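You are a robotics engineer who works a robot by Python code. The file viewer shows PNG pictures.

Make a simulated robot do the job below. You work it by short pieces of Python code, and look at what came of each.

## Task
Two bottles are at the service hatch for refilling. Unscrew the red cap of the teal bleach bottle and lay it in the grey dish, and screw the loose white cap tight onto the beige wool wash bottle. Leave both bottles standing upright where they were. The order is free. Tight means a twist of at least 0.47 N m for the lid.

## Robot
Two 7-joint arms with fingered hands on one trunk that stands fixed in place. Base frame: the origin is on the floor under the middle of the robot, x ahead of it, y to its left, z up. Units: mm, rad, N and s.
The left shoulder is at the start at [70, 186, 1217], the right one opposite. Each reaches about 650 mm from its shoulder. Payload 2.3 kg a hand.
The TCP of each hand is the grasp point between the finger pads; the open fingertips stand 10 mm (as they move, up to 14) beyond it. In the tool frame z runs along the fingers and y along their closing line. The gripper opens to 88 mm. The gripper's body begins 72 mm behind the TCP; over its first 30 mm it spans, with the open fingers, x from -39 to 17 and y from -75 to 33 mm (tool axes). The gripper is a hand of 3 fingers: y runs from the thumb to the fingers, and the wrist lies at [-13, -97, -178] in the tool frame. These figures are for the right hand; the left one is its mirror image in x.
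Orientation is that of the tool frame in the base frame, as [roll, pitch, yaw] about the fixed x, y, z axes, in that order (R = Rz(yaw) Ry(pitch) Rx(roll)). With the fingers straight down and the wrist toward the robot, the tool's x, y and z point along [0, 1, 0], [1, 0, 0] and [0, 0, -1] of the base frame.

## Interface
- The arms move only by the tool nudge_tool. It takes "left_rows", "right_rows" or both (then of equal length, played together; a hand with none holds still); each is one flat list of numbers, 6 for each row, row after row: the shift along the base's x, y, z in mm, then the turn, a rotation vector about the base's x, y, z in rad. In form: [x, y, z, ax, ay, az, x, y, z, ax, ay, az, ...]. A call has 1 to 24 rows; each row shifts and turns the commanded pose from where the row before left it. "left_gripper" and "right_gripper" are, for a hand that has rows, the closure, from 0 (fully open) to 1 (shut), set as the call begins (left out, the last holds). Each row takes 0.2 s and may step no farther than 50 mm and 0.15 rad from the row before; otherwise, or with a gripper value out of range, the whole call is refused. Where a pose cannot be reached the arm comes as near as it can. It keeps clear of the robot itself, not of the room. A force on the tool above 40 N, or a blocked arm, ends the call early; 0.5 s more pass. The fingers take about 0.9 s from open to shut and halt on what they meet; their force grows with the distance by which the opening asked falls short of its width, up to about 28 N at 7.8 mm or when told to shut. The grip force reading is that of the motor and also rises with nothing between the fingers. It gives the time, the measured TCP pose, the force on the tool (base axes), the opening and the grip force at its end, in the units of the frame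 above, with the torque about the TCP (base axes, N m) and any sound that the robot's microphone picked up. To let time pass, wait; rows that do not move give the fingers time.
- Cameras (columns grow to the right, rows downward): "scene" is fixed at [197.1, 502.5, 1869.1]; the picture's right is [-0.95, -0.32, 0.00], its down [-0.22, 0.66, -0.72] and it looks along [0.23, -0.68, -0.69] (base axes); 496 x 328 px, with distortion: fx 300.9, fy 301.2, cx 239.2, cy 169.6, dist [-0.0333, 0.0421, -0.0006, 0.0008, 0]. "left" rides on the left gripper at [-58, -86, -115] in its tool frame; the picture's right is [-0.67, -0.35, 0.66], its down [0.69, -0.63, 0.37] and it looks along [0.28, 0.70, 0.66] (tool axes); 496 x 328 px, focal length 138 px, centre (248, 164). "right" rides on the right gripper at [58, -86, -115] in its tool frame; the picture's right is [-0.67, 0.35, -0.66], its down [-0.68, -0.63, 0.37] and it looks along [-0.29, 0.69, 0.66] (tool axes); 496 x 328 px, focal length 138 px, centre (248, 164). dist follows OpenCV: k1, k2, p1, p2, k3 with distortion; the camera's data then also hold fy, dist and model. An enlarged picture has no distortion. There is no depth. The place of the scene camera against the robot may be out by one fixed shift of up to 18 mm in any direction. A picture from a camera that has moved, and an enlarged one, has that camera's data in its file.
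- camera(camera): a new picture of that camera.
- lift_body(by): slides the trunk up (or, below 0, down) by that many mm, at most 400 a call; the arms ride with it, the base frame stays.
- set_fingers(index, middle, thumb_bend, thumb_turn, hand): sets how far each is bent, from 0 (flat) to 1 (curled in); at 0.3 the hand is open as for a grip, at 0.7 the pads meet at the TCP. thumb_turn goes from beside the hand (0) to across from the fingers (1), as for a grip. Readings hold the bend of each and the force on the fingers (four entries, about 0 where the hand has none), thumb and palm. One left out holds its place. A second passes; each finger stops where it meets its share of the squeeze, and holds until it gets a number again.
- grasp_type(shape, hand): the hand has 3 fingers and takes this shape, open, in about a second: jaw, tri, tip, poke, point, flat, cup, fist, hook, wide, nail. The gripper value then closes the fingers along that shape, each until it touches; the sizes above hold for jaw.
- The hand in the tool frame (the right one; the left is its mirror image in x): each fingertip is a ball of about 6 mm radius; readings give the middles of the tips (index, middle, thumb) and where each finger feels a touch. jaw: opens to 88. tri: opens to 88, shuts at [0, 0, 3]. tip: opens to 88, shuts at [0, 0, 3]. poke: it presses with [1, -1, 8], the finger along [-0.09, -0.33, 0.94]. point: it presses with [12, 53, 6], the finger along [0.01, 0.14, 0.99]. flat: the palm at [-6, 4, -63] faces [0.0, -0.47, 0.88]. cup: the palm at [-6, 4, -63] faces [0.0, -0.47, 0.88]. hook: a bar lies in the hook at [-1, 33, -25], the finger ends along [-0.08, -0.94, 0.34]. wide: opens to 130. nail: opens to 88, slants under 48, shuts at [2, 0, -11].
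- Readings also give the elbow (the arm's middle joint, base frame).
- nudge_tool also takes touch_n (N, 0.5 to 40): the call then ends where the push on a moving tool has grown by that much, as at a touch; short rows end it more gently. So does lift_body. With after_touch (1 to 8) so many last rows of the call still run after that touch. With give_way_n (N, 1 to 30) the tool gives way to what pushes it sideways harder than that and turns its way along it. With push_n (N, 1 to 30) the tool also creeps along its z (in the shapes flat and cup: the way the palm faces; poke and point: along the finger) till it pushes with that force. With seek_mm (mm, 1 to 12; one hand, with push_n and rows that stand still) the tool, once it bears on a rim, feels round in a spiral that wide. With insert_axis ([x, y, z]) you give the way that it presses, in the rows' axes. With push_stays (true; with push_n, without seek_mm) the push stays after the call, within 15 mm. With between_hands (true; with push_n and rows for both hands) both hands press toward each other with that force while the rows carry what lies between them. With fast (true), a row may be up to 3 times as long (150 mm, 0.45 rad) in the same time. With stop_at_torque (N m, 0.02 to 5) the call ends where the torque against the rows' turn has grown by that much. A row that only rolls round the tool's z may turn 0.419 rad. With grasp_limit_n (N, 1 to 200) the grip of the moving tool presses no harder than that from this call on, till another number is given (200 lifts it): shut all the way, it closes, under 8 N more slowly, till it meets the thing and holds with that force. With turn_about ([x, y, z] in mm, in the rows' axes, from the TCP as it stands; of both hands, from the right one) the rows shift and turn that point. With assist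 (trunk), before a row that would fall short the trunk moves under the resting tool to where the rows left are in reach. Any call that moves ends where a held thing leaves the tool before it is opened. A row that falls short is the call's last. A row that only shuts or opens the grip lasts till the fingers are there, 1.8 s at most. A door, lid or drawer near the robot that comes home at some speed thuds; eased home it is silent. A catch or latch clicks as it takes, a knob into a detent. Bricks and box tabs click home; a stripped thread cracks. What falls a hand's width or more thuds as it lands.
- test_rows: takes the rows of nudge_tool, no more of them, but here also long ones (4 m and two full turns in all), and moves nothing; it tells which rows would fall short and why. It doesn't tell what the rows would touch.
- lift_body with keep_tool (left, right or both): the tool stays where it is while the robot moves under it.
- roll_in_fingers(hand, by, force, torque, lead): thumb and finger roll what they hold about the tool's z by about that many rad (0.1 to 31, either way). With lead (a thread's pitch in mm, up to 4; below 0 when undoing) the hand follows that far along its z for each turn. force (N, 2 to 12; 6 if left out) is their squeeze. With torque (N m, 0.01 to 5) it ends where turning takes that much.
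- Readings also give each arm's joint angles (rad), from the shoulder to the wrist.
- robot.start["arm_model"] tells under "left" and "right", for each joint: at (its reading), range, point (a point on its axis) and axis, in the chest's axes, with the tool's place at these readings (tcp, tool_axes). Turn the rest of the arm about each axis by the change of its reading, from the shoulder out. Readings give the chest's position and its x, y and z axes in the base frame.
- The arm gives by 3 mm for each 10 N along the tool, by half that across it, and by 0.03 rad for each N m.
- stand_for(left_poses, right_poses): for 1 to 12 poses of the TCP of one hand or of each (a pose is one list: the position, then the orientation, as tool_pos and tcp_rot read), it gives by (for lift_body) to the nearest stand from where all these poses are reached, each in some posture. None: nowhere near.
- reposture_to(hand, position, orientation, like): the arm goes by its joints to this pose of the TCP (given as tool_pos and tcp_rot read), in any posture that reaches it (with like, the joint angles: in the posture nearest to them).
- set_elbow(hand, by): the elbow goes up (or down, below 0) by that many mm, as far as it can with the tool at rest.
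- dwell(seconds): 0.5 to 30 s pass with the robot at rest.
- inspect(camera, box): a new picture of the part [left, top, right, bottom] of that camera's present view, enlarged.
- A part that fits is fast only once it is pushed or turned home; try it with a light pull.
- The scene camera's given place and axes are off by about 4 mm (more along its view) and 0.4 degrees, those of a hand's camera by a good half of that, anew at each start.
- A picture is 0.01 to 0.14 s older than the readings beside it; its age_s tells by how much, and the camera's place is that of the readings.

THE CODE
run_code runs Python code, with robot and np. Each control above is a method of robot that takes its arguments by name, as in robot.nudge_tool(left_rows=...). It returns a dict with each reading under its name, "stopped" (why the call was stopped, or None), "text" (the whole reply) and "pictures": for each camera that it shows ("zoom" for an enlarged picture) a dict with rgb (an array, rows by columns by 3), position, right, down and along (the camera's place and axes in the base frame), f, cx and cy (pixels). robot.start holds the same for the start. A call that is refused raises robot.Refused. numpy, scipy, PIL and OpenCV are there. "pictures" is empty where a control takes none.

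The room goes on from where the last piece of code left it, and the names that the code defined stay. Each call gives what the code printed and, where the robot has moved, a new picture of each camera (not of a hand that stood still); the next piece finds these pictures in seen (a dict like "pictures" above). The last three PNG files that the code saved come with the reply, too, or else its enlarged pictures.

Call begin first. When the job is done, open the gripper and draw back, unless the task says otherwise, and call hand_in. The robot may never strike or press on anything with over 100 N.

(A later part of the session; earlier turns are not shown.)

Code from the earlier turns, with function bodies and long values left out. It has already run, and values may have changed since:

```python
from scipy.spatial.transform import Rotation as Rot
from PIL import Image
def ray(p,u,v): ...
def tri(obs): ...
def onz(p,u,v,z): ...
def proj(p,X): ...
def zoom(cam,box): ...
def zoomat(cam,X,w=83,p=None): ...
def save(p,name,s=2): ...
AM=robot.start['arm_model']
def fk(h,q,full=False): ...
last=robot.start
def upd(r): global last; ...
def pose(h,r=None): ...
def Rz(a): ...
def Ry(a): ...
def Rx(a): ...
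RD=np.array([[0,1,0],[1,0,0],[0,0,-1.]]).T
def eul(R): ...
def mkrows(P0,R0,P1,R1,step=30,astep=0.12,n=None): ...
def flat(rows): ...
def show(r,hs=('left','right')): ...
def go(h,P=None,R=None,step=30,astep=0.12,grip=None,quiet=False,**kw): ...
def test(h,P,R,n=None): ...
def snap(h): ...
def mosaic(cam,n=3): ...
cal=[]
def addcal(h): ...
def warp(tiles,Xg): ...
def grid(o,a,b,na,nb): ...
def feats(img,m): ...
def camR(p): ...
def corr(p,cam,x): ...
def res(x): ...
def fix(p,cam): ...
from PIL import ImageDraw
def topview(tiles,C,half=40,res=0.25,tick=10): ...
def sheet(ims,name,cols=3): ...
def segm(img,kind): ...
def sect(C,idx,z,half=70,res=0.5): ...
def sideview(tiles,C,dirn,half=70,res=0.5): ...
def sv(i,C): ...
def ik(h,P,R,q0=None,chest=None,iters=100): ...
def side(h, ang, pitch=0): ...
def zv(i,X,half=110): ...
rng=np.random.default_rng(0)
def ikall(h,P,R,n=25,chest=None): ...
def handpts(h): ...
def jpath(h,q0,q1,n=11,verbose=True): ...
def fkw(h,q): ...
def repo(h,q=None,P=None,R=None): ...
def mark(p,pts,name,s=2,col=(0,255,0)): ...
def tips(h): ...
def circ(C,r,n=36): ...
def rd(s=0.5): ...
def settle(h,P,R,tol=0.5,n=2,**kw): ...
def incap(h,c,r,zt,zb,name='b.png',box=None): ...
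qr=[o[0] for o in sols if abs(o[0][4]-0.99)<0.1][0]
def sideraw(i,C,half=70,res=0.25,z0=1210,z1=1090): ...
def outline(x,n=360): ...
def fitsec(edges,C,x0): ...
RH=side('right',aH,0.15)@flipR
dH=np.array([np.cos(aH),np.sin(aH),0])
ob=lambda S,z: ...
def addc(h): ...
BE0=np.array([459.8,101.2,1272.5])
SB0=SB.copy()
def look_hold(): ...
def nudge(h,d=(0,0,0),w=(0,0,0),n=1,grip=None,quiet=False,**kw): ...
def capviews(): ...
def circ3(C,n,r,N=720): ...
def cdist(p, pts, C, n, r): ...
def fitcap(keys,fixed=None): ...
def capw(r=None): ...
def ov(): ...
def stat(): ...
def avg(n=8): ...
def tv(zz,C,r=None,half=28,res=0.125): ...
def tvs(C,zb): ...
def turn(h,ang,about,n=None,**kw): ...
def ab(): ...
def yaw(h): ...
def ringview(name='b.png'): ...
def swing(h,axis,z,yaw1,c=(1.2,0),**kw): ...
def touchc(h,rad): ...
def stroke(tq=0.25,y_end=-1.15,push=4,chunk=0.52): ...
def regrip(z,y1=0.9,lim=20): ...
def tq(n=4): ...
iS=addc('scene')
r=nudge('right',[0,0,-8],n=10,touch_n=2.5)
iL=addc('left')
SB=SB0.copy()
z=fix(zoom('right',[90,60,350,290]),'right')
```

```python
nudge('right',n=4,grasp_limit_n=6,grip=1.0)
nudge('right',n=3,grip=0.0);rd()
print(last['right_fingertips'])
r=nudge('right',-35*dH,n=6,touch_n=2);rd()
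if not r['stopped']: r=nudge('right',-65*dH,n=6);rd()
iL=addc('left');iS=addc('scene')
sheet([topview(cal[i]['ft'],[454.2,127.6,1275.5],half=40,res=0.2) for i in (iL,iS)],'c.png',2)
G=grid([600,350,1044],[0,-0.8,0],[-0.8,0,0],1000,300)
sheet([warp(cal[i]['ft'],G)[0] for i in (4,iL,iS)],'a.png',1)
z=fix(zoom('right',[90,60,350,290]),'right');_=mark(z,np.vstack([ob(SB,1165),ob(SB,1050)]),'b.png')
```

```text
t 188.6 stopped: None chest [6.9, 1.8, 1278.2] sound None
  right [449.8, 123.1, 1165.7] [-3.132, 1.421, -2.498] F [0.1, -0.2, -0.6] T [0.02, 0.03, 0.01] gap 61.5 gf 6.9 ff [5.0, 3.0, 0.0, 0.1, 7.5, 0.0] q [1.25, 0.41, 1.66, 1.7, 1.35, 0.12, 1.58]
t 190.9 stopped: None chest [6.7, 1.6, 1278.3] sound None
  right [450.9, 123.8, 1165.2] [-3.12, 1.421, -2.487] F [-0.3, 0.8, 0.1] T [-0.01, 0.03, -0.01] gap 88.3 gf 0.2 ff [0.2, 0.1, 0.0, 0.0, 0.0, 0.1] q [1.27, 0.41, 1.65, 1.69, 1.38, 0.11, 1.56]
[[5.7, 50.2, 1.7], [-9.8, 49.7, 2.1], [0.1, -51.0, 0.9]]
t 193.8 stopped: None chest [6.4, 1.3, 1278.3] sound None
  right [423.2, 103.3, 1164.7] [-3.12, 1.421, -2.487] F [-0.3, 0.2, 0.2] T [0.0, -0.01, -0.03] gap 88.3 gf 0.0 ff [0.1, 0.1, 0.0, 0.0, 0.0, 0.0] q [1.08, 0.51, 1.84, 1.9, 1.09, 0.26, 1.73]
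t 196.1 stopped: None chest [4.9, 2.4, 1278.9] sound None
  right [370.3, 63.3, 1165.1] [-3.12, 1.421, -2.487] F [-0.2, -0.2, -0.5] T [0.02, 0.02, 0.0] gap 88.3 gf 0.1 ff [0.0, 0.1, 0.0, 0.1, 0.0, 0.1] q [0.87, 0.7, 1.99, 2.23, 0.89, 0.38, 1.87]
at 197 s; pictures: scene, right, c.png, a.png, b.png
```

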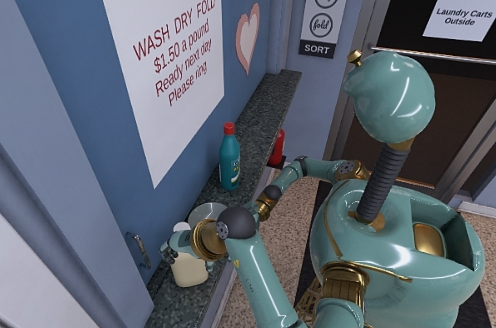

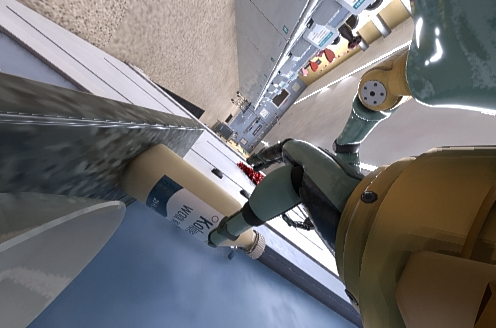

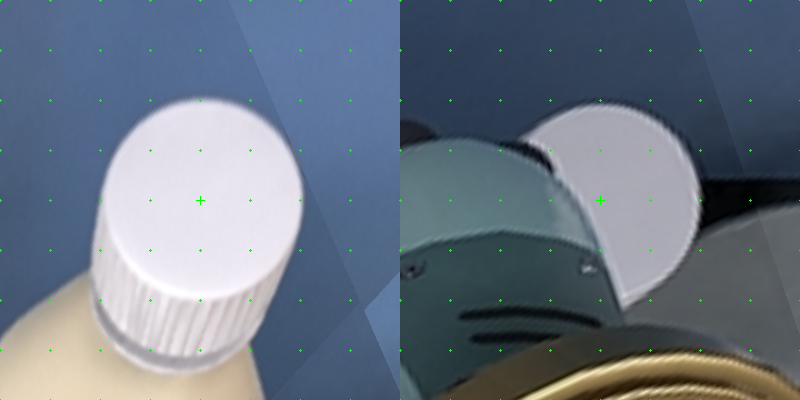

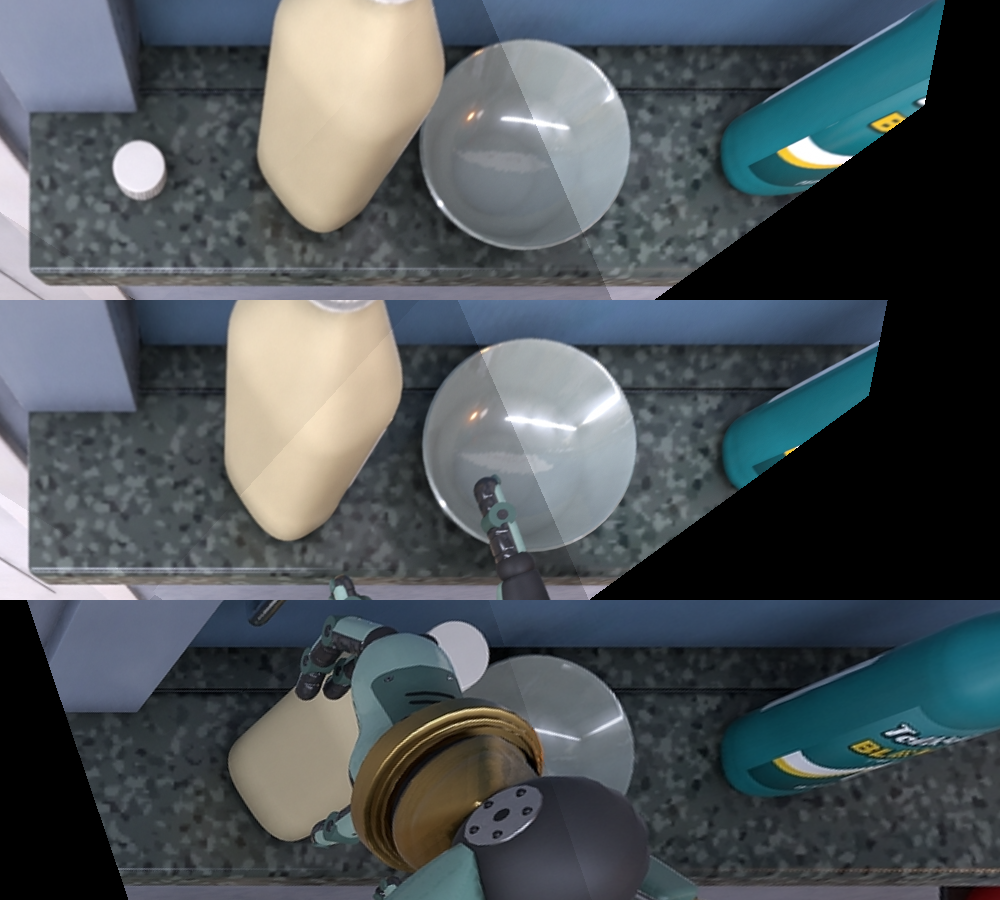

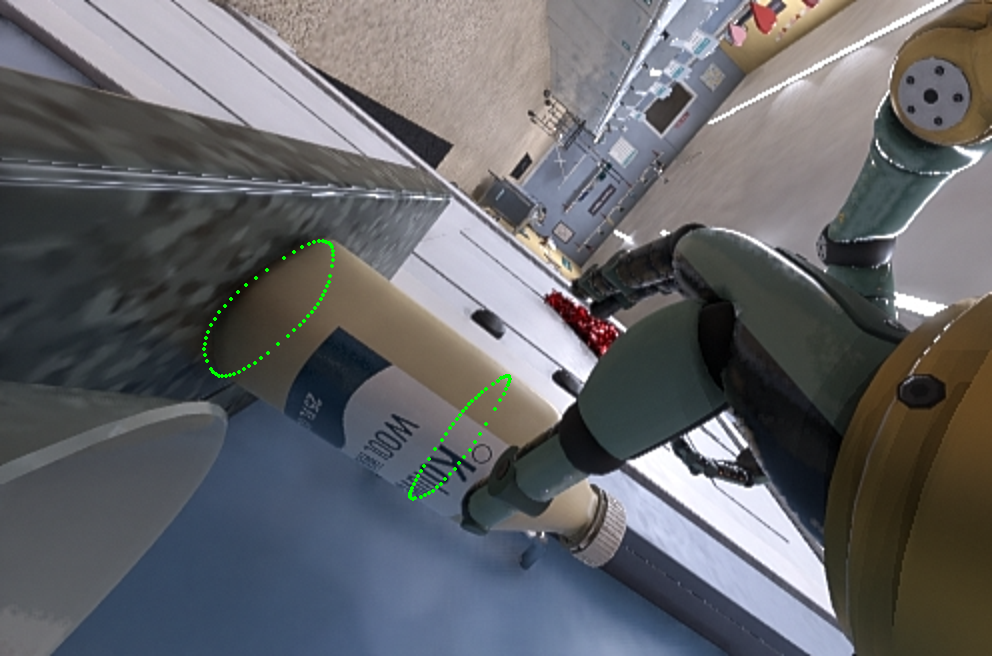

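```python
def spheres(h,q):
    s=1 if h=='right' else -1
    C=np.array(last['chest axes']).T;ch=np.array(last['chest position'])
    P,R,pts,_=fk(h,q,True)
    L=np.array([[0,50,2,12],[0,50,-25,14],[0,25,-55,22],[0,-50,2,10],[0,-45,-35,14],[0,-35,-65,22],[-8*s,-10,-85,26],[-10*s,-45,-110,34],[-13*s,-70,-140,38],[-13*s,-97,-178,36],[58*s,-86,-115,25]],float)
    X=L[:,:3]@R.T+P;r=L[:,3]
    A=np.array([pts[3]+(pts[5]-pts[3])*t for t in(0,.33,.66)]+[(pts[1]+pts[3])/2])
    X=np.vstack([X,A]);r=np.r_[r,[42]*4]
    return (X+[4,0,-1.5])@C.T+ch,r
OB={'beige':(454.3,127.4,50,1276),'teal':(476.3,-265.9,46,1311),'dish':(462,-43,76,1092)}
def clear(h,q,skip=()):
    X,r=spheres(h,q);d={}
    for k,(x,y,rr,zt) in OB.items():
        if k in skip:continue
        a=np.hypot(X[:,0]-x,X[:,1]-y)-rr;b=X[:,2]-zt
        d[k]=(np.where((a>0)&(b>0),np.hypot(a,b),np.maximum(a,b))-r).min()
    d['wall']=(559-X[:,0]-r).min()
    a=380-X[:,0];b=X[:,2]-1044;d['shelf']=(np.where((a>0)&(b>0),np.hypot(a,b),np.maximum(a,b))-r).min()
    return d
def pclear(h,q0,q1,n=21,skip=()):
    ds=[clear(h,np.array(q0)*(1-t)+np.array(q1)*t,skip) for t in np.linspace(0,1,n)]
    return {k:round(float(min(d[k] for d in ds))) for k in ds[0]}
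qr_now=np.array(last['right_joint angles'])
print('earlier path vs start place',[ (OB.update(beige=(459.8,101.2,50,1273)),pclear('right',[2.882,0.963,1.079,1.679,-1.445,-1.868,1.073],qr,41),OB.update(beige=(454.3,127.4,50,1276)))[1] ])
qT,e,el,_=ik('right',[360,-290,1360],Rz(-0.4)@RD,[2.87,0.98,1.08,1.7,-1.45,-1.86,1.08]);print(qT,e)
print(pclear('right',qr_now,qT))
for P1 in ([350,-20,1200],[345,-60,1220],[360,-100,1220]):
    q1,e,el,_=ik('right',P1,RH);print(P1,q1,e,el.round(),pclear('right',qr_now,q1),pclear('right',q1,qT),test('right',P1,RH).split('\n')[0])
```

```text
earlier path vs start place [{'beige': 32, 'teal': 13, 'dish': 71, 'wall': 131, 'shelf': 96}]
[ 2.75   1.012  1.24   1.649 -1.464 -1.84   0.894] 0.0
{'beige': 19, 'teal': 14, 'dish': 43, 'wall': 119, 'shelf': 74}
[350, -20, 1200] [0.754 1.135 2.269 2.423 1.768 0.341 1.209] 0.0 [ 159. -383. 1207.] {'beige': 51, 'teal': 130, 'dish': 49, 'wall': 147, 'shelf': 74} {'beige': 76, 'teal': 15, 'dish': 98, 'wall': 122, 'shelf': 114} every row is in reach
[345, -60, 1220] [0.812 1.389 2.279 2.422 2.497 0.363 0.613] 0.0 [ 124. -405. 1250.] {'beige': 51, 'teal': 116, 'dish': 49, 'wall': 146, 'shelf': 74} {'beige': 118, 'teal': 13, 'dish': 120, 'wall': 110, 'shelf': 133} every row is in reach
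[360, -100, 1220] [0.752 1.498 2.326 2.273 2.855 0.55  0.26 ] 0.1 [ 106. -410. 1266.] {'beige': 51, 'teal': 93, 'dish': 45, 'wall': 140, 'shelf': 70} {'beige': 154, 'teal': 9, 'dish': 114, 'wall': 61, 'shelf': 126} every row is in reach
at 197 s; pictures: scene
```

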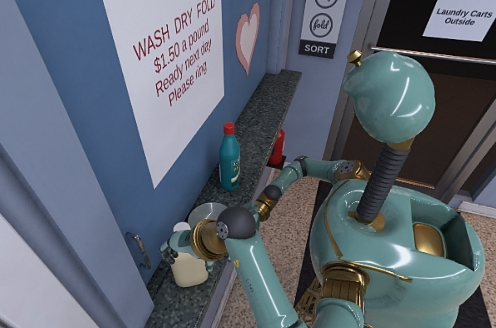

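```python
q1,e,el,_=ik('right',[350,-20,1200],RH)
qT,e,el,_=ik('right',[325,-290,1380],Rz(-0.3)@RD,qT);print(qT,e)
lo,hi=np.array(AM['right']['range']).T
def selfd(h,q):
    X,r=spheres(h,q);X=X[:11];r=r[:11]
    return (np.hypot(np.maximum(X[:,0]-20,0)*1.0,np.maximum(abs(X[:,1])-90,0))-140-r).min()
def score(h,qs):
    m=1e9
    for a,b in zip(qs[:-1],qs[1:]):
        m=min(m,min(pclear(h,a,b,11).values()),min(selfd(h,a*(1-t)+b*t) for t in np.linspace(0,1,7))+25)
    return m
print(pclear('right',q1,qT),score('right',[q1,qT]))
best=[]
for _ in range(150):
    qm=np.clip((q1+qT)/2+rng.normal(0,0.35,7),lo+0.1,hi-0.1);best.append((score('right',[q1,qm,qT]),qm))
best.sort(key=lambda b:-b[0])
for s_,qm in best[:4]:print(s_,qm,fkw('right',qm)[0].round(),pclear('right',q1,qm),pclear('right',qm,qT))
```

```text
[ 2.801  1.056  1.353  1.652 -1.405 -1.956  0.802] 0.0
{'beige': 77, 'teal': 43, 'dish': 98, 'wall': 124, 'shelf': 114} 48
60.16273908834614 [ 1.998  0.608  1.851  1.642 -0.007 -1.121  1.387] [ 220.   29. 1471.] {'beige': 67, 'teal': 63, 'dish': 98, 'wall': 108, 'shelf': 114} {'beige': 163, 'teal': 64, 'dish': 245, 'wall': 162, 'shelf': 290}
52.01896844035181 [ 1.599  0.607  1.925  1.813 -0.248 -1.236  0.927] [ 206.   11. 1350.] {'beige': 66, 'teal': 69, 'dish': 98, 'wall': 121, 'shelf': 113} {'beige': 142, 'teal': 49, 'dish': 179, 'wall': 156, 'shelf': 223}
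51 [ 1.799  1.421  1.574  2.413  0.579 -0.327  0.931] [ 312.  -61. 1400.] {'beige': 90, 'teal': 59, 'dish': 98, 'wall': 143, 'shelf': 114} {'beige': 162, 'teal': 51, 'dish': 216, 'wall': 164, 'shelf': 256}
50 [ 1.848  0.785  1.558  2.053 -0.037 -0.375  0.361] [ 288.   65. 1352.] {'beige': 50, 'teal': 71, 'dish': 98, 'wall': 134, 'shelf': 113} {'beige': 89, 'teal': 51, 'dish': 206, 'wall': 149, 'shelf': 253}
at 197 s; pictures: none, as the robot has not moved
```

```python
qm=best[2][1]
go('right',[350,-20,1200],RH,step=20)
print(pclear('right',last['right_joint angles'],qm))
repo('right',qm)
print(pclear('right',last['right_joint angles'],qT))
if min(pclear('right',last['right_joint angles'],qT).values())>35:
    repo('right',qT,[325,-290,1380],Rz(-0.3)@RD)
rd()
iR=addc('right');iS=addc('scene')
sheet([topview(cal[i]['ft'],[476.3,-265.9,1311],half=40,res=0.2) for i in (iR,iS)],'c.png',2)
```

```text
t 198.5 stopped: None chest [3.7, 0.2, 1278.6] sound None
  right [351.5, -19.9, 1199.9] [-3.112, 1.421, -2.472] F [-0.4, -0.3, 0.1] T [-0.04, -0.02, -0.02] gap 88.3 gf 0.0 ff [0.0, 0.1, 0.1, 0.0, 0.1, 0.0] q [1.1, 1.19, 1.88, 2.41, 1.92, 0.19, 1.09]
{'beige': 94, 'teal': 58, 'dish': 98, 'wall': 144, 'shelf': 112}
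t 200.5 stopped: None chest [3.5, -0.3, 1278.5] sound None
  right [310.0, -63.0, 1401.0] [-0.675, -0.303, -0.335] F [-0.5, 0.5, 0.3] T [-0.01, 0.0, 0.01] gap 88.3 gf 0.0 ff [0.0, 0.0, 0.1, 0.0, 0.1, 0.0] q [1.82, 1.42, 1.55, 2.42, 0.6, -0.32, 0.91]
{'beige': 163, 'teal': 52, 'dish': 217, 'wall': 165, 'shelf': 256}
t 203.2 stopped: None chest [4.3, -0.7, 1278.5] sound None
  right [324.9, -290.0, 1379.9] [3.14, -0.004, 1.27] F [0.0, 0.2, 0.3] T [0.02, 0.01, 0.03] gap 88.3 gf 0.1 ff [0.0, 0.1, 0.0, 0.0, 0.1, 0.1] q [2.83, 1.04, 1.31, 1.66, -1.39, -1.93, 0.81]
at 204 s; pictures: scene, right, c.png
```

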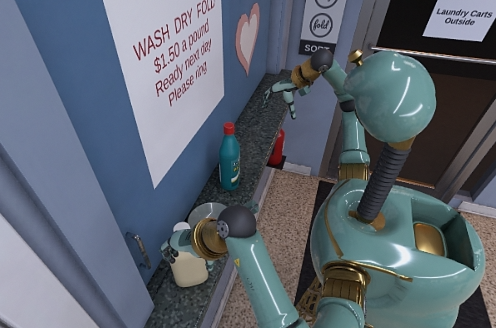

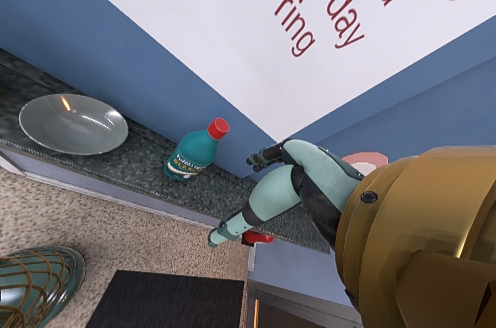

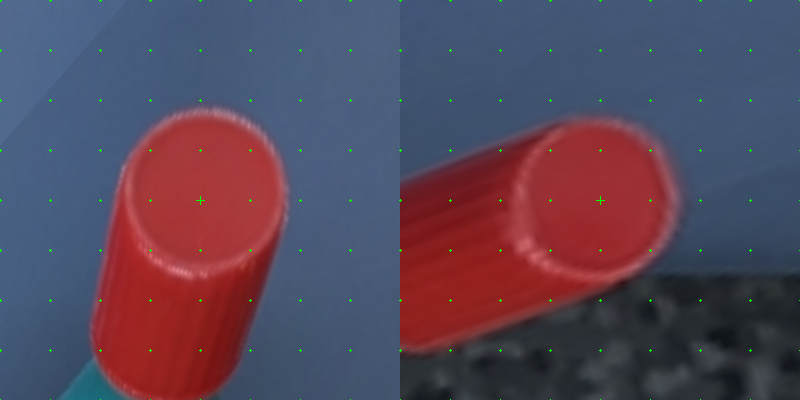

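```python
TE=np.array([476.4,-265.9,1311.])
ims=[]
ids=(1,2,3,7,8,iR)
for i in ids:
    im,o,d=sideraw(i,TE,z0=1220,z1=1100);im=Image.fromarray(im);dr=ImageDraw.Draw(im)
    for t in range(-60,61,10): dr.line([(t+70)*4,55,(t+70)*4,65],fill=(255,255,0))
    dr.text((3,3),str(i),fill=(255,255,0));ims.append(np.array(im))
sheet(ims,'a.png',2)
ql=np.array(last['left_joint angles'])
for hd,pt in((-1.68,0.2),(-1.75,0.2),(-1.68,0.35)):
    RT=side('left',hd,pt)
    print(hd,pt,robot.stand_for(left_poses=[[476,-262,1175]+eul(RT),[480,-200,1178]+eul(RT)],right_poses=[[476,-266,1297]+eul(Rz(y)@RD) for y in(-0.9,0.6)])['text'])
    for P in([400,-60,1230],[460,-140,1195],[481,-200,1180],[476,-262,1175]):
        q,e,el,wr=ik('left',P,RT,[1.3,-0.3,1.7,0.8,-0.9,-0.2,0.3]);print('  ',P,q.round(2),e,el.round(),{k:round(v) for k,v in clear('left',q).items()})
```

```text
-1.68 0.2 by: None
   [400, -60, 1230] [ 1.82  0.71  1.16  2.11 -0.33  0.36  0.33] 0.0 [ 254.  319. 1316.] {'beige': 28, 'teal': 142, 'dish': 122, 'wall': 93, 'shelf': 164}
   [460, -140, 1195] [ 1.6   0.3   1.28  1.57 -0.43  0.26  0.39] 0.0 [ 296.  233. 1278.] {'beige': 9, 'teal': 65, 'dish': 80, 'wall': 33, 'shelf': 128}
   [481, -200, 1180] [ 1.49  0.01  1.34  1.17 -0.51  0.16  0.43] 0.0 [ 298.  166. 1255.] {'beige': 25, 'teal': 22, 'dish': 65, 'wall': 12, 'shelf': 113}
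   [476, -262, 1175] [ 1.41 -0.29  1.41  0.78 -0.46  0.08  0.33] 0.0 [ 280.   98. 1240.] {'beige': 67, 'teal': -9, 'dish': 60, 'wall': 17, 'shelf': 108}
-1.75 0.2 by: None
   [400, -60, 1230] [ 1.78  0.72  1.21  2.05 -0.45  0.22  0.41] 0.0 [ 254.  321. 1309.] {'beige': 17, 'teal': 139, 'dish': 122, 'wall': 91, 'shelf': 164}
   [460, -140, 1195] [ 1.54  0.31  1.36  1.5  -0.58  0.12  0.47] 0.0 [ 295.  234. 1266.] {'beige': 0, 'teal': 62, 'dish': 80, 'wall': 31, 'shelf': 128}
   [481, -200, 1180] [ 1.41  0.01  1.48  1.08 -0.72 -0.01  0.49] 0.0 [ 296.  165. 1239.] {'beige': 17, 'teal': 19, 'dish': 65, 'wall': 10, 'shelf': 113}
   [476, -262, 1175] [ 1.32 -0.32  1.63  0.66 -0.75 -0.12  0.35] 0.0 [ 274.   91. 1227.] {'beige': 68, 'teal': -9, 'dish': 60, 'wall': 15, 'shelf': 108}
-1.68 0.35 by: None
   [400, -60, 1230] [ 2.11  0.61  0.95  2.12 -0.24  0.34  0.39] 0.0 [ 248.  301. 1368.] {'beige': 30, 'teal': 142, 'dish': 125, 'wall': 93, 'shelf': 173}
   [460, -140, 1195] [ 1.84  0.22  1.07  1.58 -0.29  0.26  0.44] 0.0 [ 293.  217. 1328.] {'beige': 12, 'teal': 65, 'dish': 97, 'wall': 33, 'shelf': 138}
   [481, -200, 1180] [ 1.73 -0.06  1.09  1.19 -0.33  0.17  0.51] 0.0 [ 297.  152. 1303.] {'beige': 31, 'teal': 22, 'dish': 82, 'wall': 12, 'shelf': 123}
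   [476, -262, 1175] [ 1.35 -0.3   1.7   0.8  -2.17 -0.28  1.68] 0.0 [ 278.   96. 1234.] {'beige': 69, 'teal': -9, 'dish': 81, 'wall': 17, 'shelf': 118}
at 204 s; pictures: scene, a.png
```

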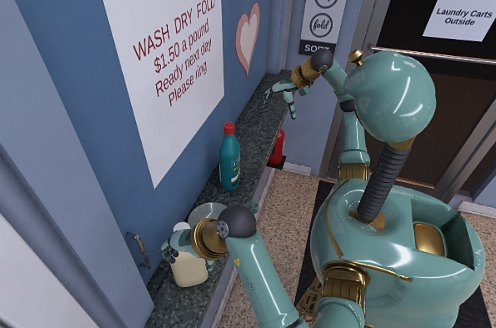

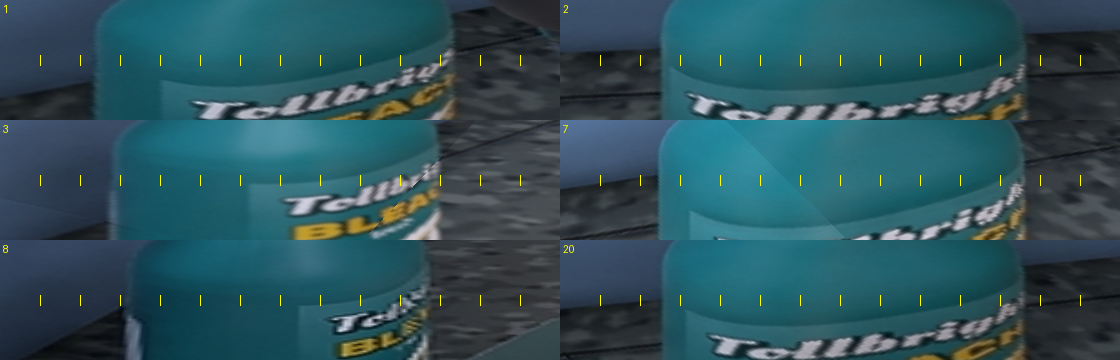

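```python
ST=fitsec({1:(97,454),2:(101,466),3:(112,437),7:(98,463),8:(127,429),iR:(101,463)},TE,[476,-266,45,32,2.0,1.35])
for y in(-1.1,-0.9,0,0.4,0.6,0.8): print('right',y,robot.stand_for(right_poses=[[476,-266,1297]+eul(Rz(y)@RD)])['text'])
for hd in(-1.8,-1.68,-1.57,-1.45,-1.3):
  for pt in(0.0,0.2,0.4):
    print('left',hd,pt,robot.stand_for(left_poses=[[476,-262,1175]+eul(side('left',hd,pt))])['text'])
```

```text
[ 476.726 -266.294   45.12    33.918    1.944    1.313] [ 0.4  0.3  0.5 -0.1  0.1  0.2 -0.5 -0.3 -0.1 -0.2 -0.4  0.1]
right -1.1 by: 0.0
right -0.9 by: 0.0
right 0 by: 0.0
right 0.4 by: 0.0
right 0.6 by: 0.0
right 0.8 by: None
solution.py:74: UserWarning: Gimbal lock detected. Setting third angle to zero since it is not possible to uniquely determine all angles.
left -1.8 0.0 by: None
left -1.8 0.2 by: None
left -1.8 0.4 by: None
left -1.68 0.0 by: -100.0
left -1.68 0.2 by: -100.0
left -1.68 0.4 by: None
left -1.57 0.0 by: -100.0
left -1.57 0.2 by: -100.0
left -1.57 0.4 by: 0.0
left -1.45 0.0 by: -100.0
left -1.45 0.2 by: -100.0
left -1.45 0.4 by: 0.0
left -1.3 0.0 by: -100.0
left -1.3 0.2 by: -100.0
left -1.3 0.4 by: 0.0
at 204 s; pictures: scene
```

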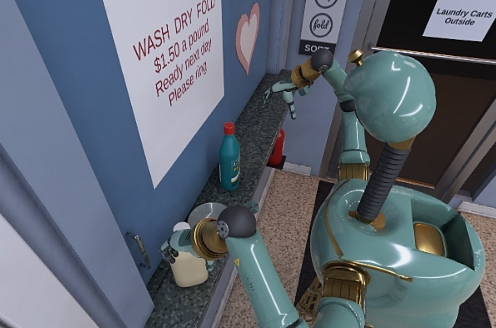

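```python
hT=-1.6;RT=side('left',hT,0.38);dT=np.array([np.cos(hT),np.sin(hT),0])
PT=np.array([476.6,-266.1,1176])-4*dT
def pathrows(h,wps,step=40,astep=0.13):
    P0,R0=pose(h);rows=[];poses=[]
    for P,R in wps:
        rr=mkrows(P0,R0,P,R,step,astep)
        for r in rr:
            P0=P0+r[:3];R0=Rot.from_rotvec(r[3:]).as_matrix()@R0;poses.append((P0,R0))
        rows+=rr
    return rows,poses
def check(h,wps,skip=(),**kw):
    rows,poses=pathrows(h,wps,**kw);q=np.array(last[h+'_joint angles'])
    for P,R in poses:
        q,e,el,_=ik(h,P,R,q);print(P.round(),q.round(2),e,{k:round(v) for k,v in clear(h,q,skip).items()})
    if len(rows)<=24: print(robot.test_rows(**{h+'_rows':flat(rows)})['text'])
    return rows
wps=[([370,60,1365],Rx(-0.4)@RD),([385,-130,1290],RT),([410,-185,1230],RT),([478,-192,1200],RT),(PT,RT)]
rows=check('left',wps,step=45);print(len(rows))
```

```text
[ 371.  189. 1351.] [ 2.67  0.91  1.29  1.72 -1.23 -1.55  0.85] 0.0 {'beige': 64, 'teal': 401, 'dish': 290, 'wall': 124, 'shelf': 293}
[ 371.  146. 1356.] [ 2.65  0.83  1.32  1.73 -1.18 -1.47  0.98] 0.0 {'beige': 66, 'teal': 359, 'dish': 275, 'wall': 124, 'shelf': 298}
[ 370.  103. 1360.] [ 2.63  0.76  1.35  1.74 -1.14 -1.38  1.12] 0.0 {'beige': 70, 'teal': 318, 'dish': 265, 'wall': 125, 'shelf': 302}
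[ 370.   60. 1365.] [ 2.61  0.67  1.37  1.73 -1.13 -1.28  1.25] 0.0 {'beige': 79, 'teal': 277, 'dish': 261, 'wall': 125, 'shelf': 307}
[ 372.   33. 1354.] [ 2.57  0.67  1.37  1.81 -1.16 -1.14  1.38] 0.0 {'beige': 80, 'teal': 248, 'dish': 249, 'wall': 123, 'shelf': 296}
[ 374.    6. 1344.] [ 2.53  0.66  1.35  1.89 -1.23 -0.99  1.53] 0.0 {'beige': 89, 'teal': 219, 'dish': 238, 'wall': 121, 'shelf': 286}
[ 376.  -21. 1333.] [ 2.48  0.63  1.33  1.96 -1.34 -0.83  1.71] 0.0 {'beige': 100, 'teal': 191, 'dish': 227, 'wall': 118, 'shelf': 275}
[ 379.  -49. 1322.] [ 2.43  0.59  1.3   2.01 -1.53 -0.68  1.94] 0.0 {'beige': 103, 'teal': 162, 'dish': 217, 'wall': 116, 'shelf': 265}
[ 381.  -76. 1311.] [ 2.32  0.54  1.33  2.04 -1.83 -0.62  2.24] 0.0 {'beige': 102, 'teal': 135, 'dish': 206, 'wall': 114, 'shelf': 254}
[ 383. -103. 1301.] [ 2.14  0.48  1.42  2.06 -2.15 -0.65  2.5 ] 0.0 {'beige': 105, 'teal': 108, 'dish': 196, 'wall': 112, 'shelf': 244}
[ 385. -130. 1290.] [ 1.94  0.4   1.5   2.04 -2.44 -0.71  2.68] 0.0 {'beige': 95, 'teal': 81, 'dish': 186, 'wall': 109, 'shelf': 233}
[ 397. -158. 1260.] [ 1.79  0.28  1.52  1.92 -2.57 -0.74  2.66] 0.0 {'beige': 73, 'teal': 51, 'dish': 161, 'wall': 97, 'shelf': 203}
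[ 410. -185. 1230.] [ 1.49  0.15  1.69  1.77 -2.64 -0.8   2.41] 0.0 {'beige': 54, 'teal': 21, 'dish': 136, 'wall': 84, 'shelf': 173}
[ 444. -188. 1215.] [ 1.4   0.11  1.74  1.57 -2.59 -0.68  2.22] 0.0 {'beige': 44, 'teal': 18, 'dish': 121, 'wall': 50, 'shelf': 158}
[ 478. -192. 1200.] [ 1.42  0.05  1.69  1.34 -2.49 -0.5   2.12] 0.0 {'beige': 34, 'teal': 29, 'dish': 106, 'wall': 16, 'shelf': 143}
[ 477. -227. 1188.] [ 1.4  -0.11  1.66  1.15 -2.53 -0.46  2.14] 0.0 {'beige': 47, 'teal': 4, 'dish': 94, 'wall': 17, 'shelf': 131}
[ 477. -262. 1176.] [ 1.41 -0.3   1.59  0.88 -2.51 -0.36  2.16] 0.0 {'beige': 73, 'teal': -8, 'dish': 88, 'wall': 18, 'shelf': 119}
every row is in reach
left fingertips at the last pose, as now bent (base frame): [[513.0, -268.0, 1179.0], [513.0, -262.0, 1166.0], [439.0, -263.0, 1175.0]]
17
at 204 s; pictures: scene
```

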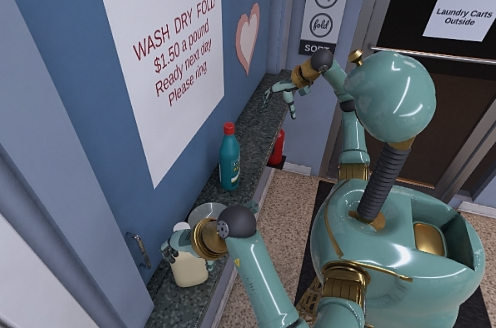

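```python
rows,_=pathrows('left',wps[:2]+[([405,-172,1240],RT)],step=25,astep=0.1);print(len(rows))
r=upd(robot.nudge_tool(left_rows=flat(rows),left_gripper=0.0));rd();show(last)
print(r['stopped'],{k:round(v) for k,v in clear('left',last['left_joint angles']).items()},last['left_elbow'])
def look_teal():
    pr=snap('right')
    z=fix(zoomat('right',[476,-255,1200],w=170,p=pr),'right');mark(z,np.vstack([tips('left'),ob(ST,1176),circ(TE,16.5)]),'a.png')
    z=fix(zoom('left',[170,90,390,270]),'left');mark(z,np.vstack([tips('left'),ob(ST,1176),ob(ST,1050),circ(TE,16.5)]),'b.png')
    z=fix(zoom('scene',[165,110,315,260]),'scene');mark(z,np.vstack([tips('left'),ob(ST,1176),circ(TE,16.5),circ([454.3,127.4,1275.5],20)]),'c.png')
look_teal()
```

```text
19
t 209.0 stopped: None chest [5.1, -4.2, 1280.7] sound None
  left [405.5, -172.0, 1239.5] [3.132, 1.186, 1.535] F [0.7, 0.4, -0.2] T [0.03, 0.0, -0.03] gap 83.5 gf 0.1 ff [0.0, 0.0, 0.0, 0.0, 0.0, 0.0] q [1.69, 0.23, 1.52, 1.86, -2.66, -0.74, 2.65]
  right [324.4, -290.0, 1379.6] [-3.141, -0.004, 1.272] F [-0.6, 0.3, -0.7] T [0.0, 0.01, 0.03] gap 88.3 gf 0.0 ff [0.1, 0.0, 0.0, 0.0, 0.0, 0.0] q [2.83, 1.04, 1.31, 1.67, -1.38, -1.93, 0.82]
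None {'beige': 61, 'teal': 35, 'dish': 146, 'wall': 89, 'shelf': 183} [299.5, 214.6, 1307.5]
at 209 s; pictures: scene, left, a.png, b.png, c.png
```

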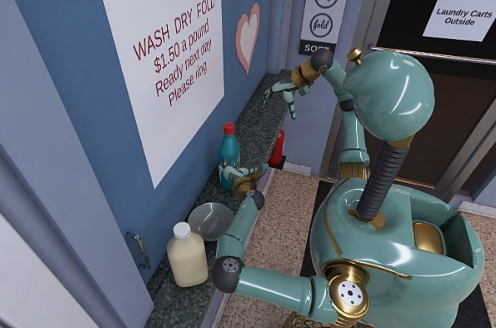

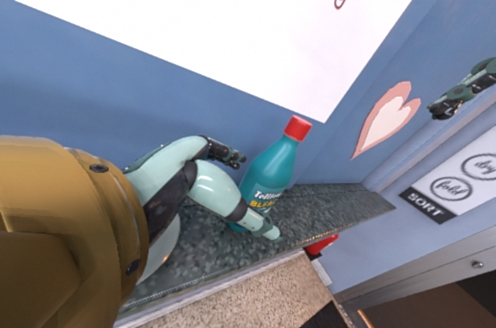

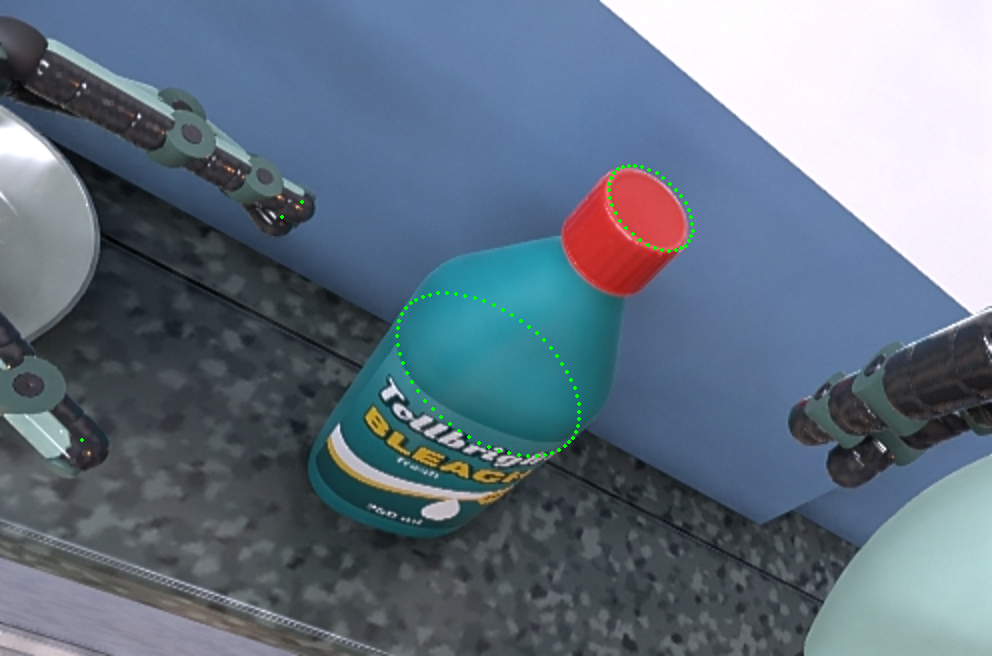

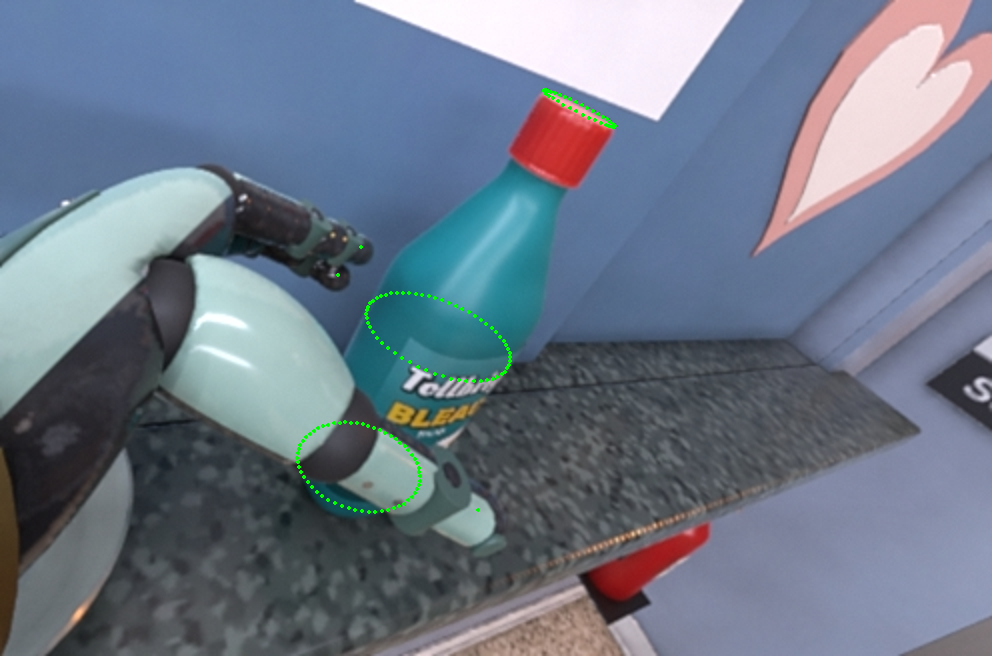

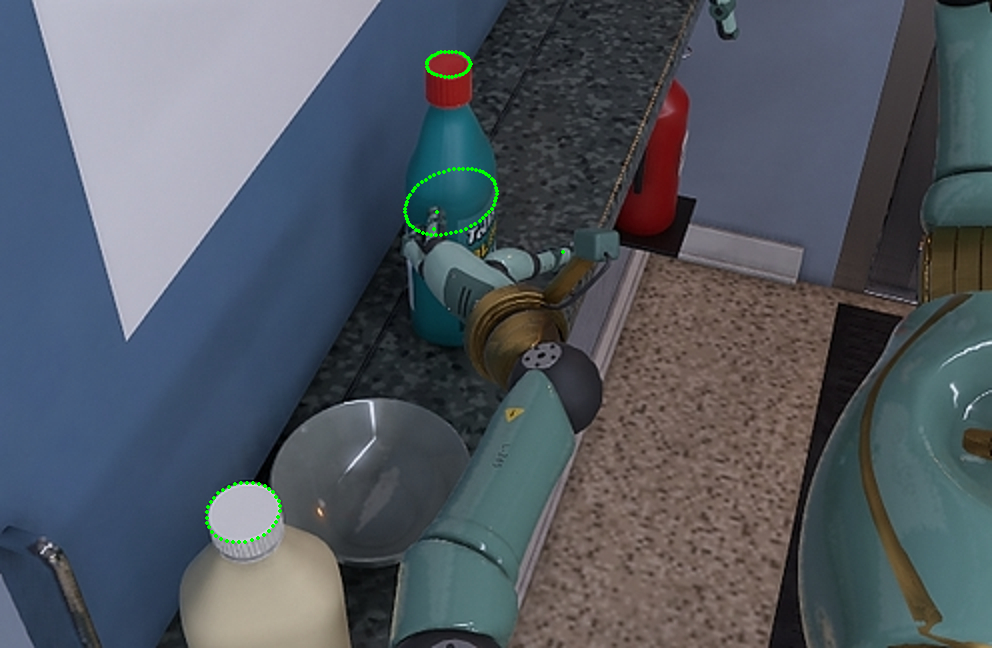

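```python
print(last['left_fingertips'],last['left_bend'])
r=go('left',[440,-192,1215],RT,step=10,touch_n=3)
if not r['stopped']: r=go('left',[478.5,-200,1198],RT,step=10,touch_n=3)
rd();show(last,('left',));print(last['left_fingertips'],tips('left'),{k:round(v) for k,v in clear('left',last['left_joint angles']).items()})
print(test('left',PT,RT))
look_teal()
```

```text
[[-5.3, 49.2, 2.4], [9.6, 50.1, 4.4], [0.0, -49.6, 0.4]] [0.3, 0.3, 0.33, 0.98]
t 211.3 stopped: None chest [5.5, -4.7, 1280.6] sound None
  left [440.0, -193.6, 1214.3] [-3.133, 1.193, 1.548] F [0.5, -0.5, -1.2] T [0.02, -0.02, 0.0] gap 83.5 gf 0.1 ff [0.0, 0.0, 0.1, 0.0, 0.1, 0.0] q [1.59, 0.12, 1.51, 1.6, -2.67, -0.59, 2.55]
t 214.2 stopped: None chest [5.7, -4.6, 1280.6] sound None
  left [478.9, -197.0, 1199.1] [-3.138, 1.193, 1.545] F [0.2, 0.2, 0.0] T [-0.01, -0.01, 0.0] gap 83.5 gf 0.0 ff [0.1, 0.0, 0.0, 0.1, 0.0, 0.0] q [1.58, 0.05, 1.46, 1.33, -2.6, -0.4, 2.47]
t 214.7 stopped: None chest [5.7, -4.7, 1280.6] sound None
  left [478.9, -197.0, 1199.2] [-3.138, 1.193, 1.544] F [-0.3, 0.0, 0.4] T [0.0, -0.01, -0.02] gap 83.5 gf 0.1 ff [0.1, 0.0, 0.0, 0.0, 0.0, 0.0] q [1.58, 0.05, 1.46, 1.33, -2.6, -0.4, 2.47]
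[[-5.3, 49.2, 2.4], [9.6, 50.1, 4.4], [0.0, -49.6, 0.4]] [[ 527.957 -202.666 1203.176]
 [ 528.947 -199.057 1188.588]
 [ 429.311 -195.877 1199.118]] {'beige': 32, 'teal': 25, 'dish': 106, 'wall': 15, 'shelf': 144}
every row is in reach
left fingertips at the last pose, as now bent (base frame): [[526.0, -268.0, 1180.0], [527.0, -264.0, 1166.0], [427.0, -262.0, 1175.0]]
at 215 s; pictures: scene, left, a.png, b.png, c.png
```

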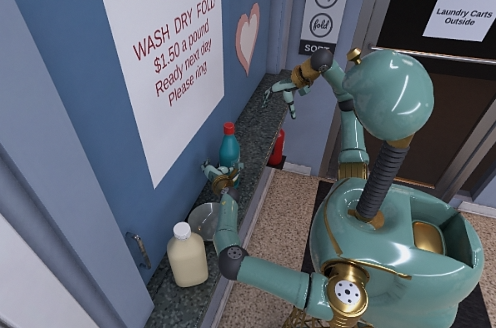

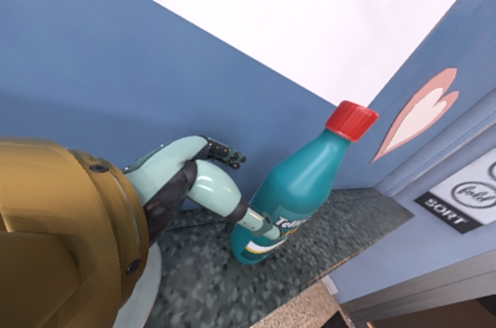

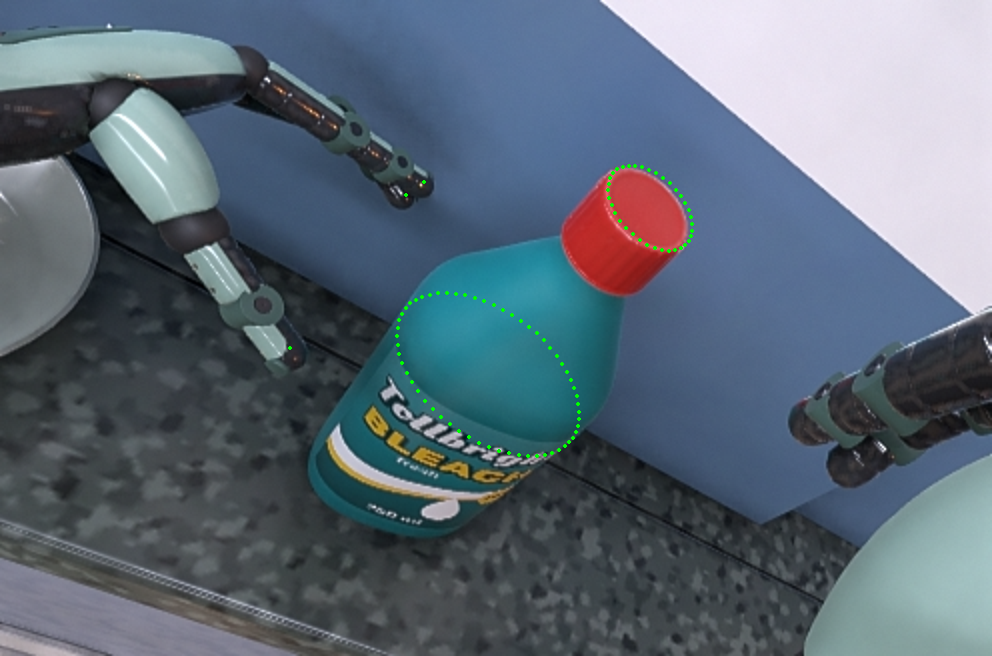

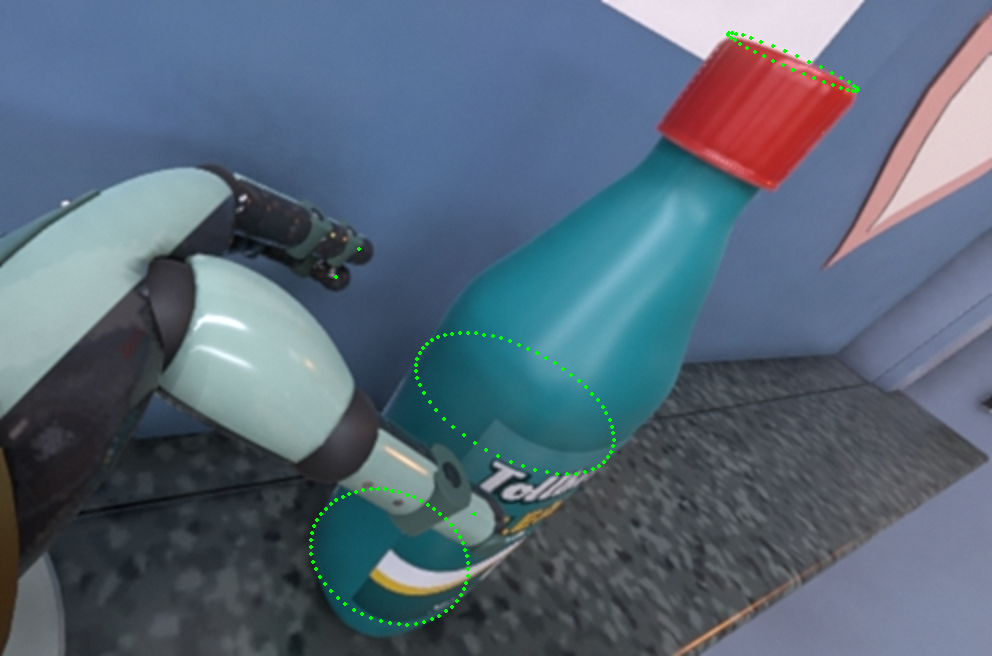

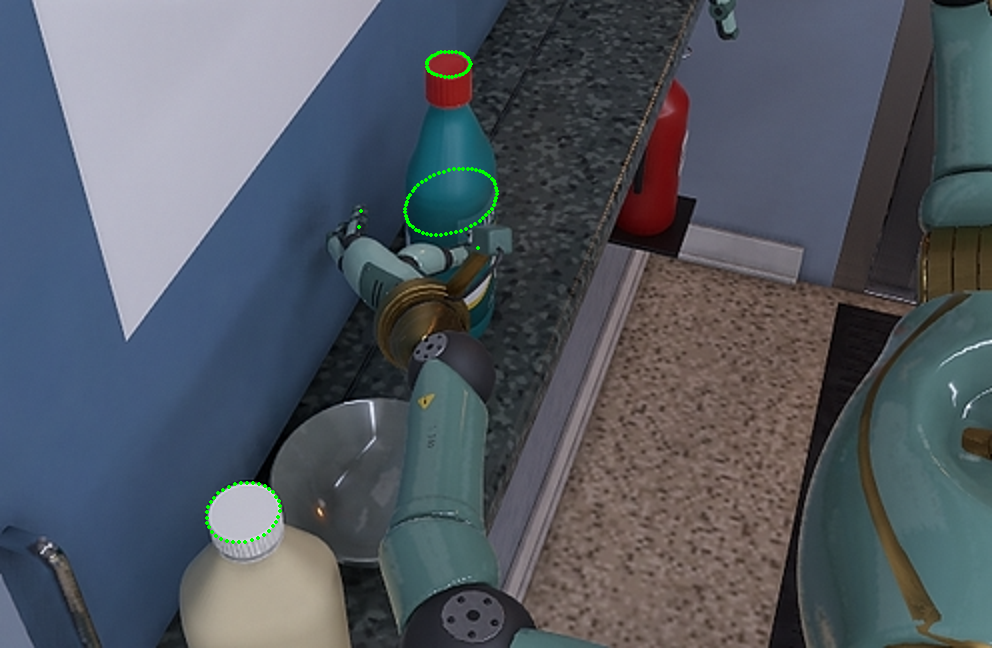

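```python
r=go('left',[477.5,-245,1181],RT,step=7,touch_n=2);rd();print(last['left_finger forces'],last.get('left_touch'))
if not r['stopped'] and max(last['left_finger forces'])<0.5:
    r=go('left',PT,RT,step=3,touch_n=1.5);rd()
show(last,('left',));print(PT,tips('left'))
look_teal()
```

```text
t 217.8 stopped: None chest [5.0, -3.4, 1279.7] sound None
  left [477.8, -244.9, 1179.0] [3.129, 1.188, 1.528] F [-0.1, 0.8, -0.8] T [0.02, 0.04, -0.05] gap 83.5 gf 0.0 ff [0.0, 0.0, 0.0, 0.1, 0.0, 0.0] q [1.5, -0.18, 1.46, 1.05, -2.62, -0.36, 2.44]
[0.0, 0.0, 0.0, 0.1, 0.0, 0.1] [[-4.5, 21.6, 3.9], [7.7, 18.7, 2.8], [-0.2, -18.4, 2.0]]
t 220.5 stopped: None chest [4.9, -3.6, 1279.7] sound None
  left [475.4, -263.9, 1177.9] [-3.133, 1.19, 1.548] F [-0.6, -0.8, 0.4] T [-0.03, -0.03, 0.01] gap 83.5 gf 0.0 ff [0.0, 0.0, 0.0, 0.0, 0.0, 0.0] q [1.5, -0.28, 1.44, 0.93, -2.57, -0.33, 2.42]
t 221.0 stopped: None chest [5.0, -3.6, 1279.7] sound None
  left [475.6, -263.7, 1177.8] [-3.133, 1.19, 1.548] F [0.0, 0.1, -0.5] T [-0.01, -0.03, 0.01] gap 83.5 gf 0.2 ff [0.0, 0.0, 0.0, 0.0, 0.0, 0.0] q [1.5, -0.28, 1.44, 0.93, -2.57, -0.33, 2.42]
[ 476.717 -262.102 1176.   ] [[ 524.66  -269.41  1181.671]
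 [ 525.626 -265.757 1167.092]
 [ 426.012 -262.545 1177.81 ]]
at 221 s; pictures: scene, left, a.png, b.png, c.png
```

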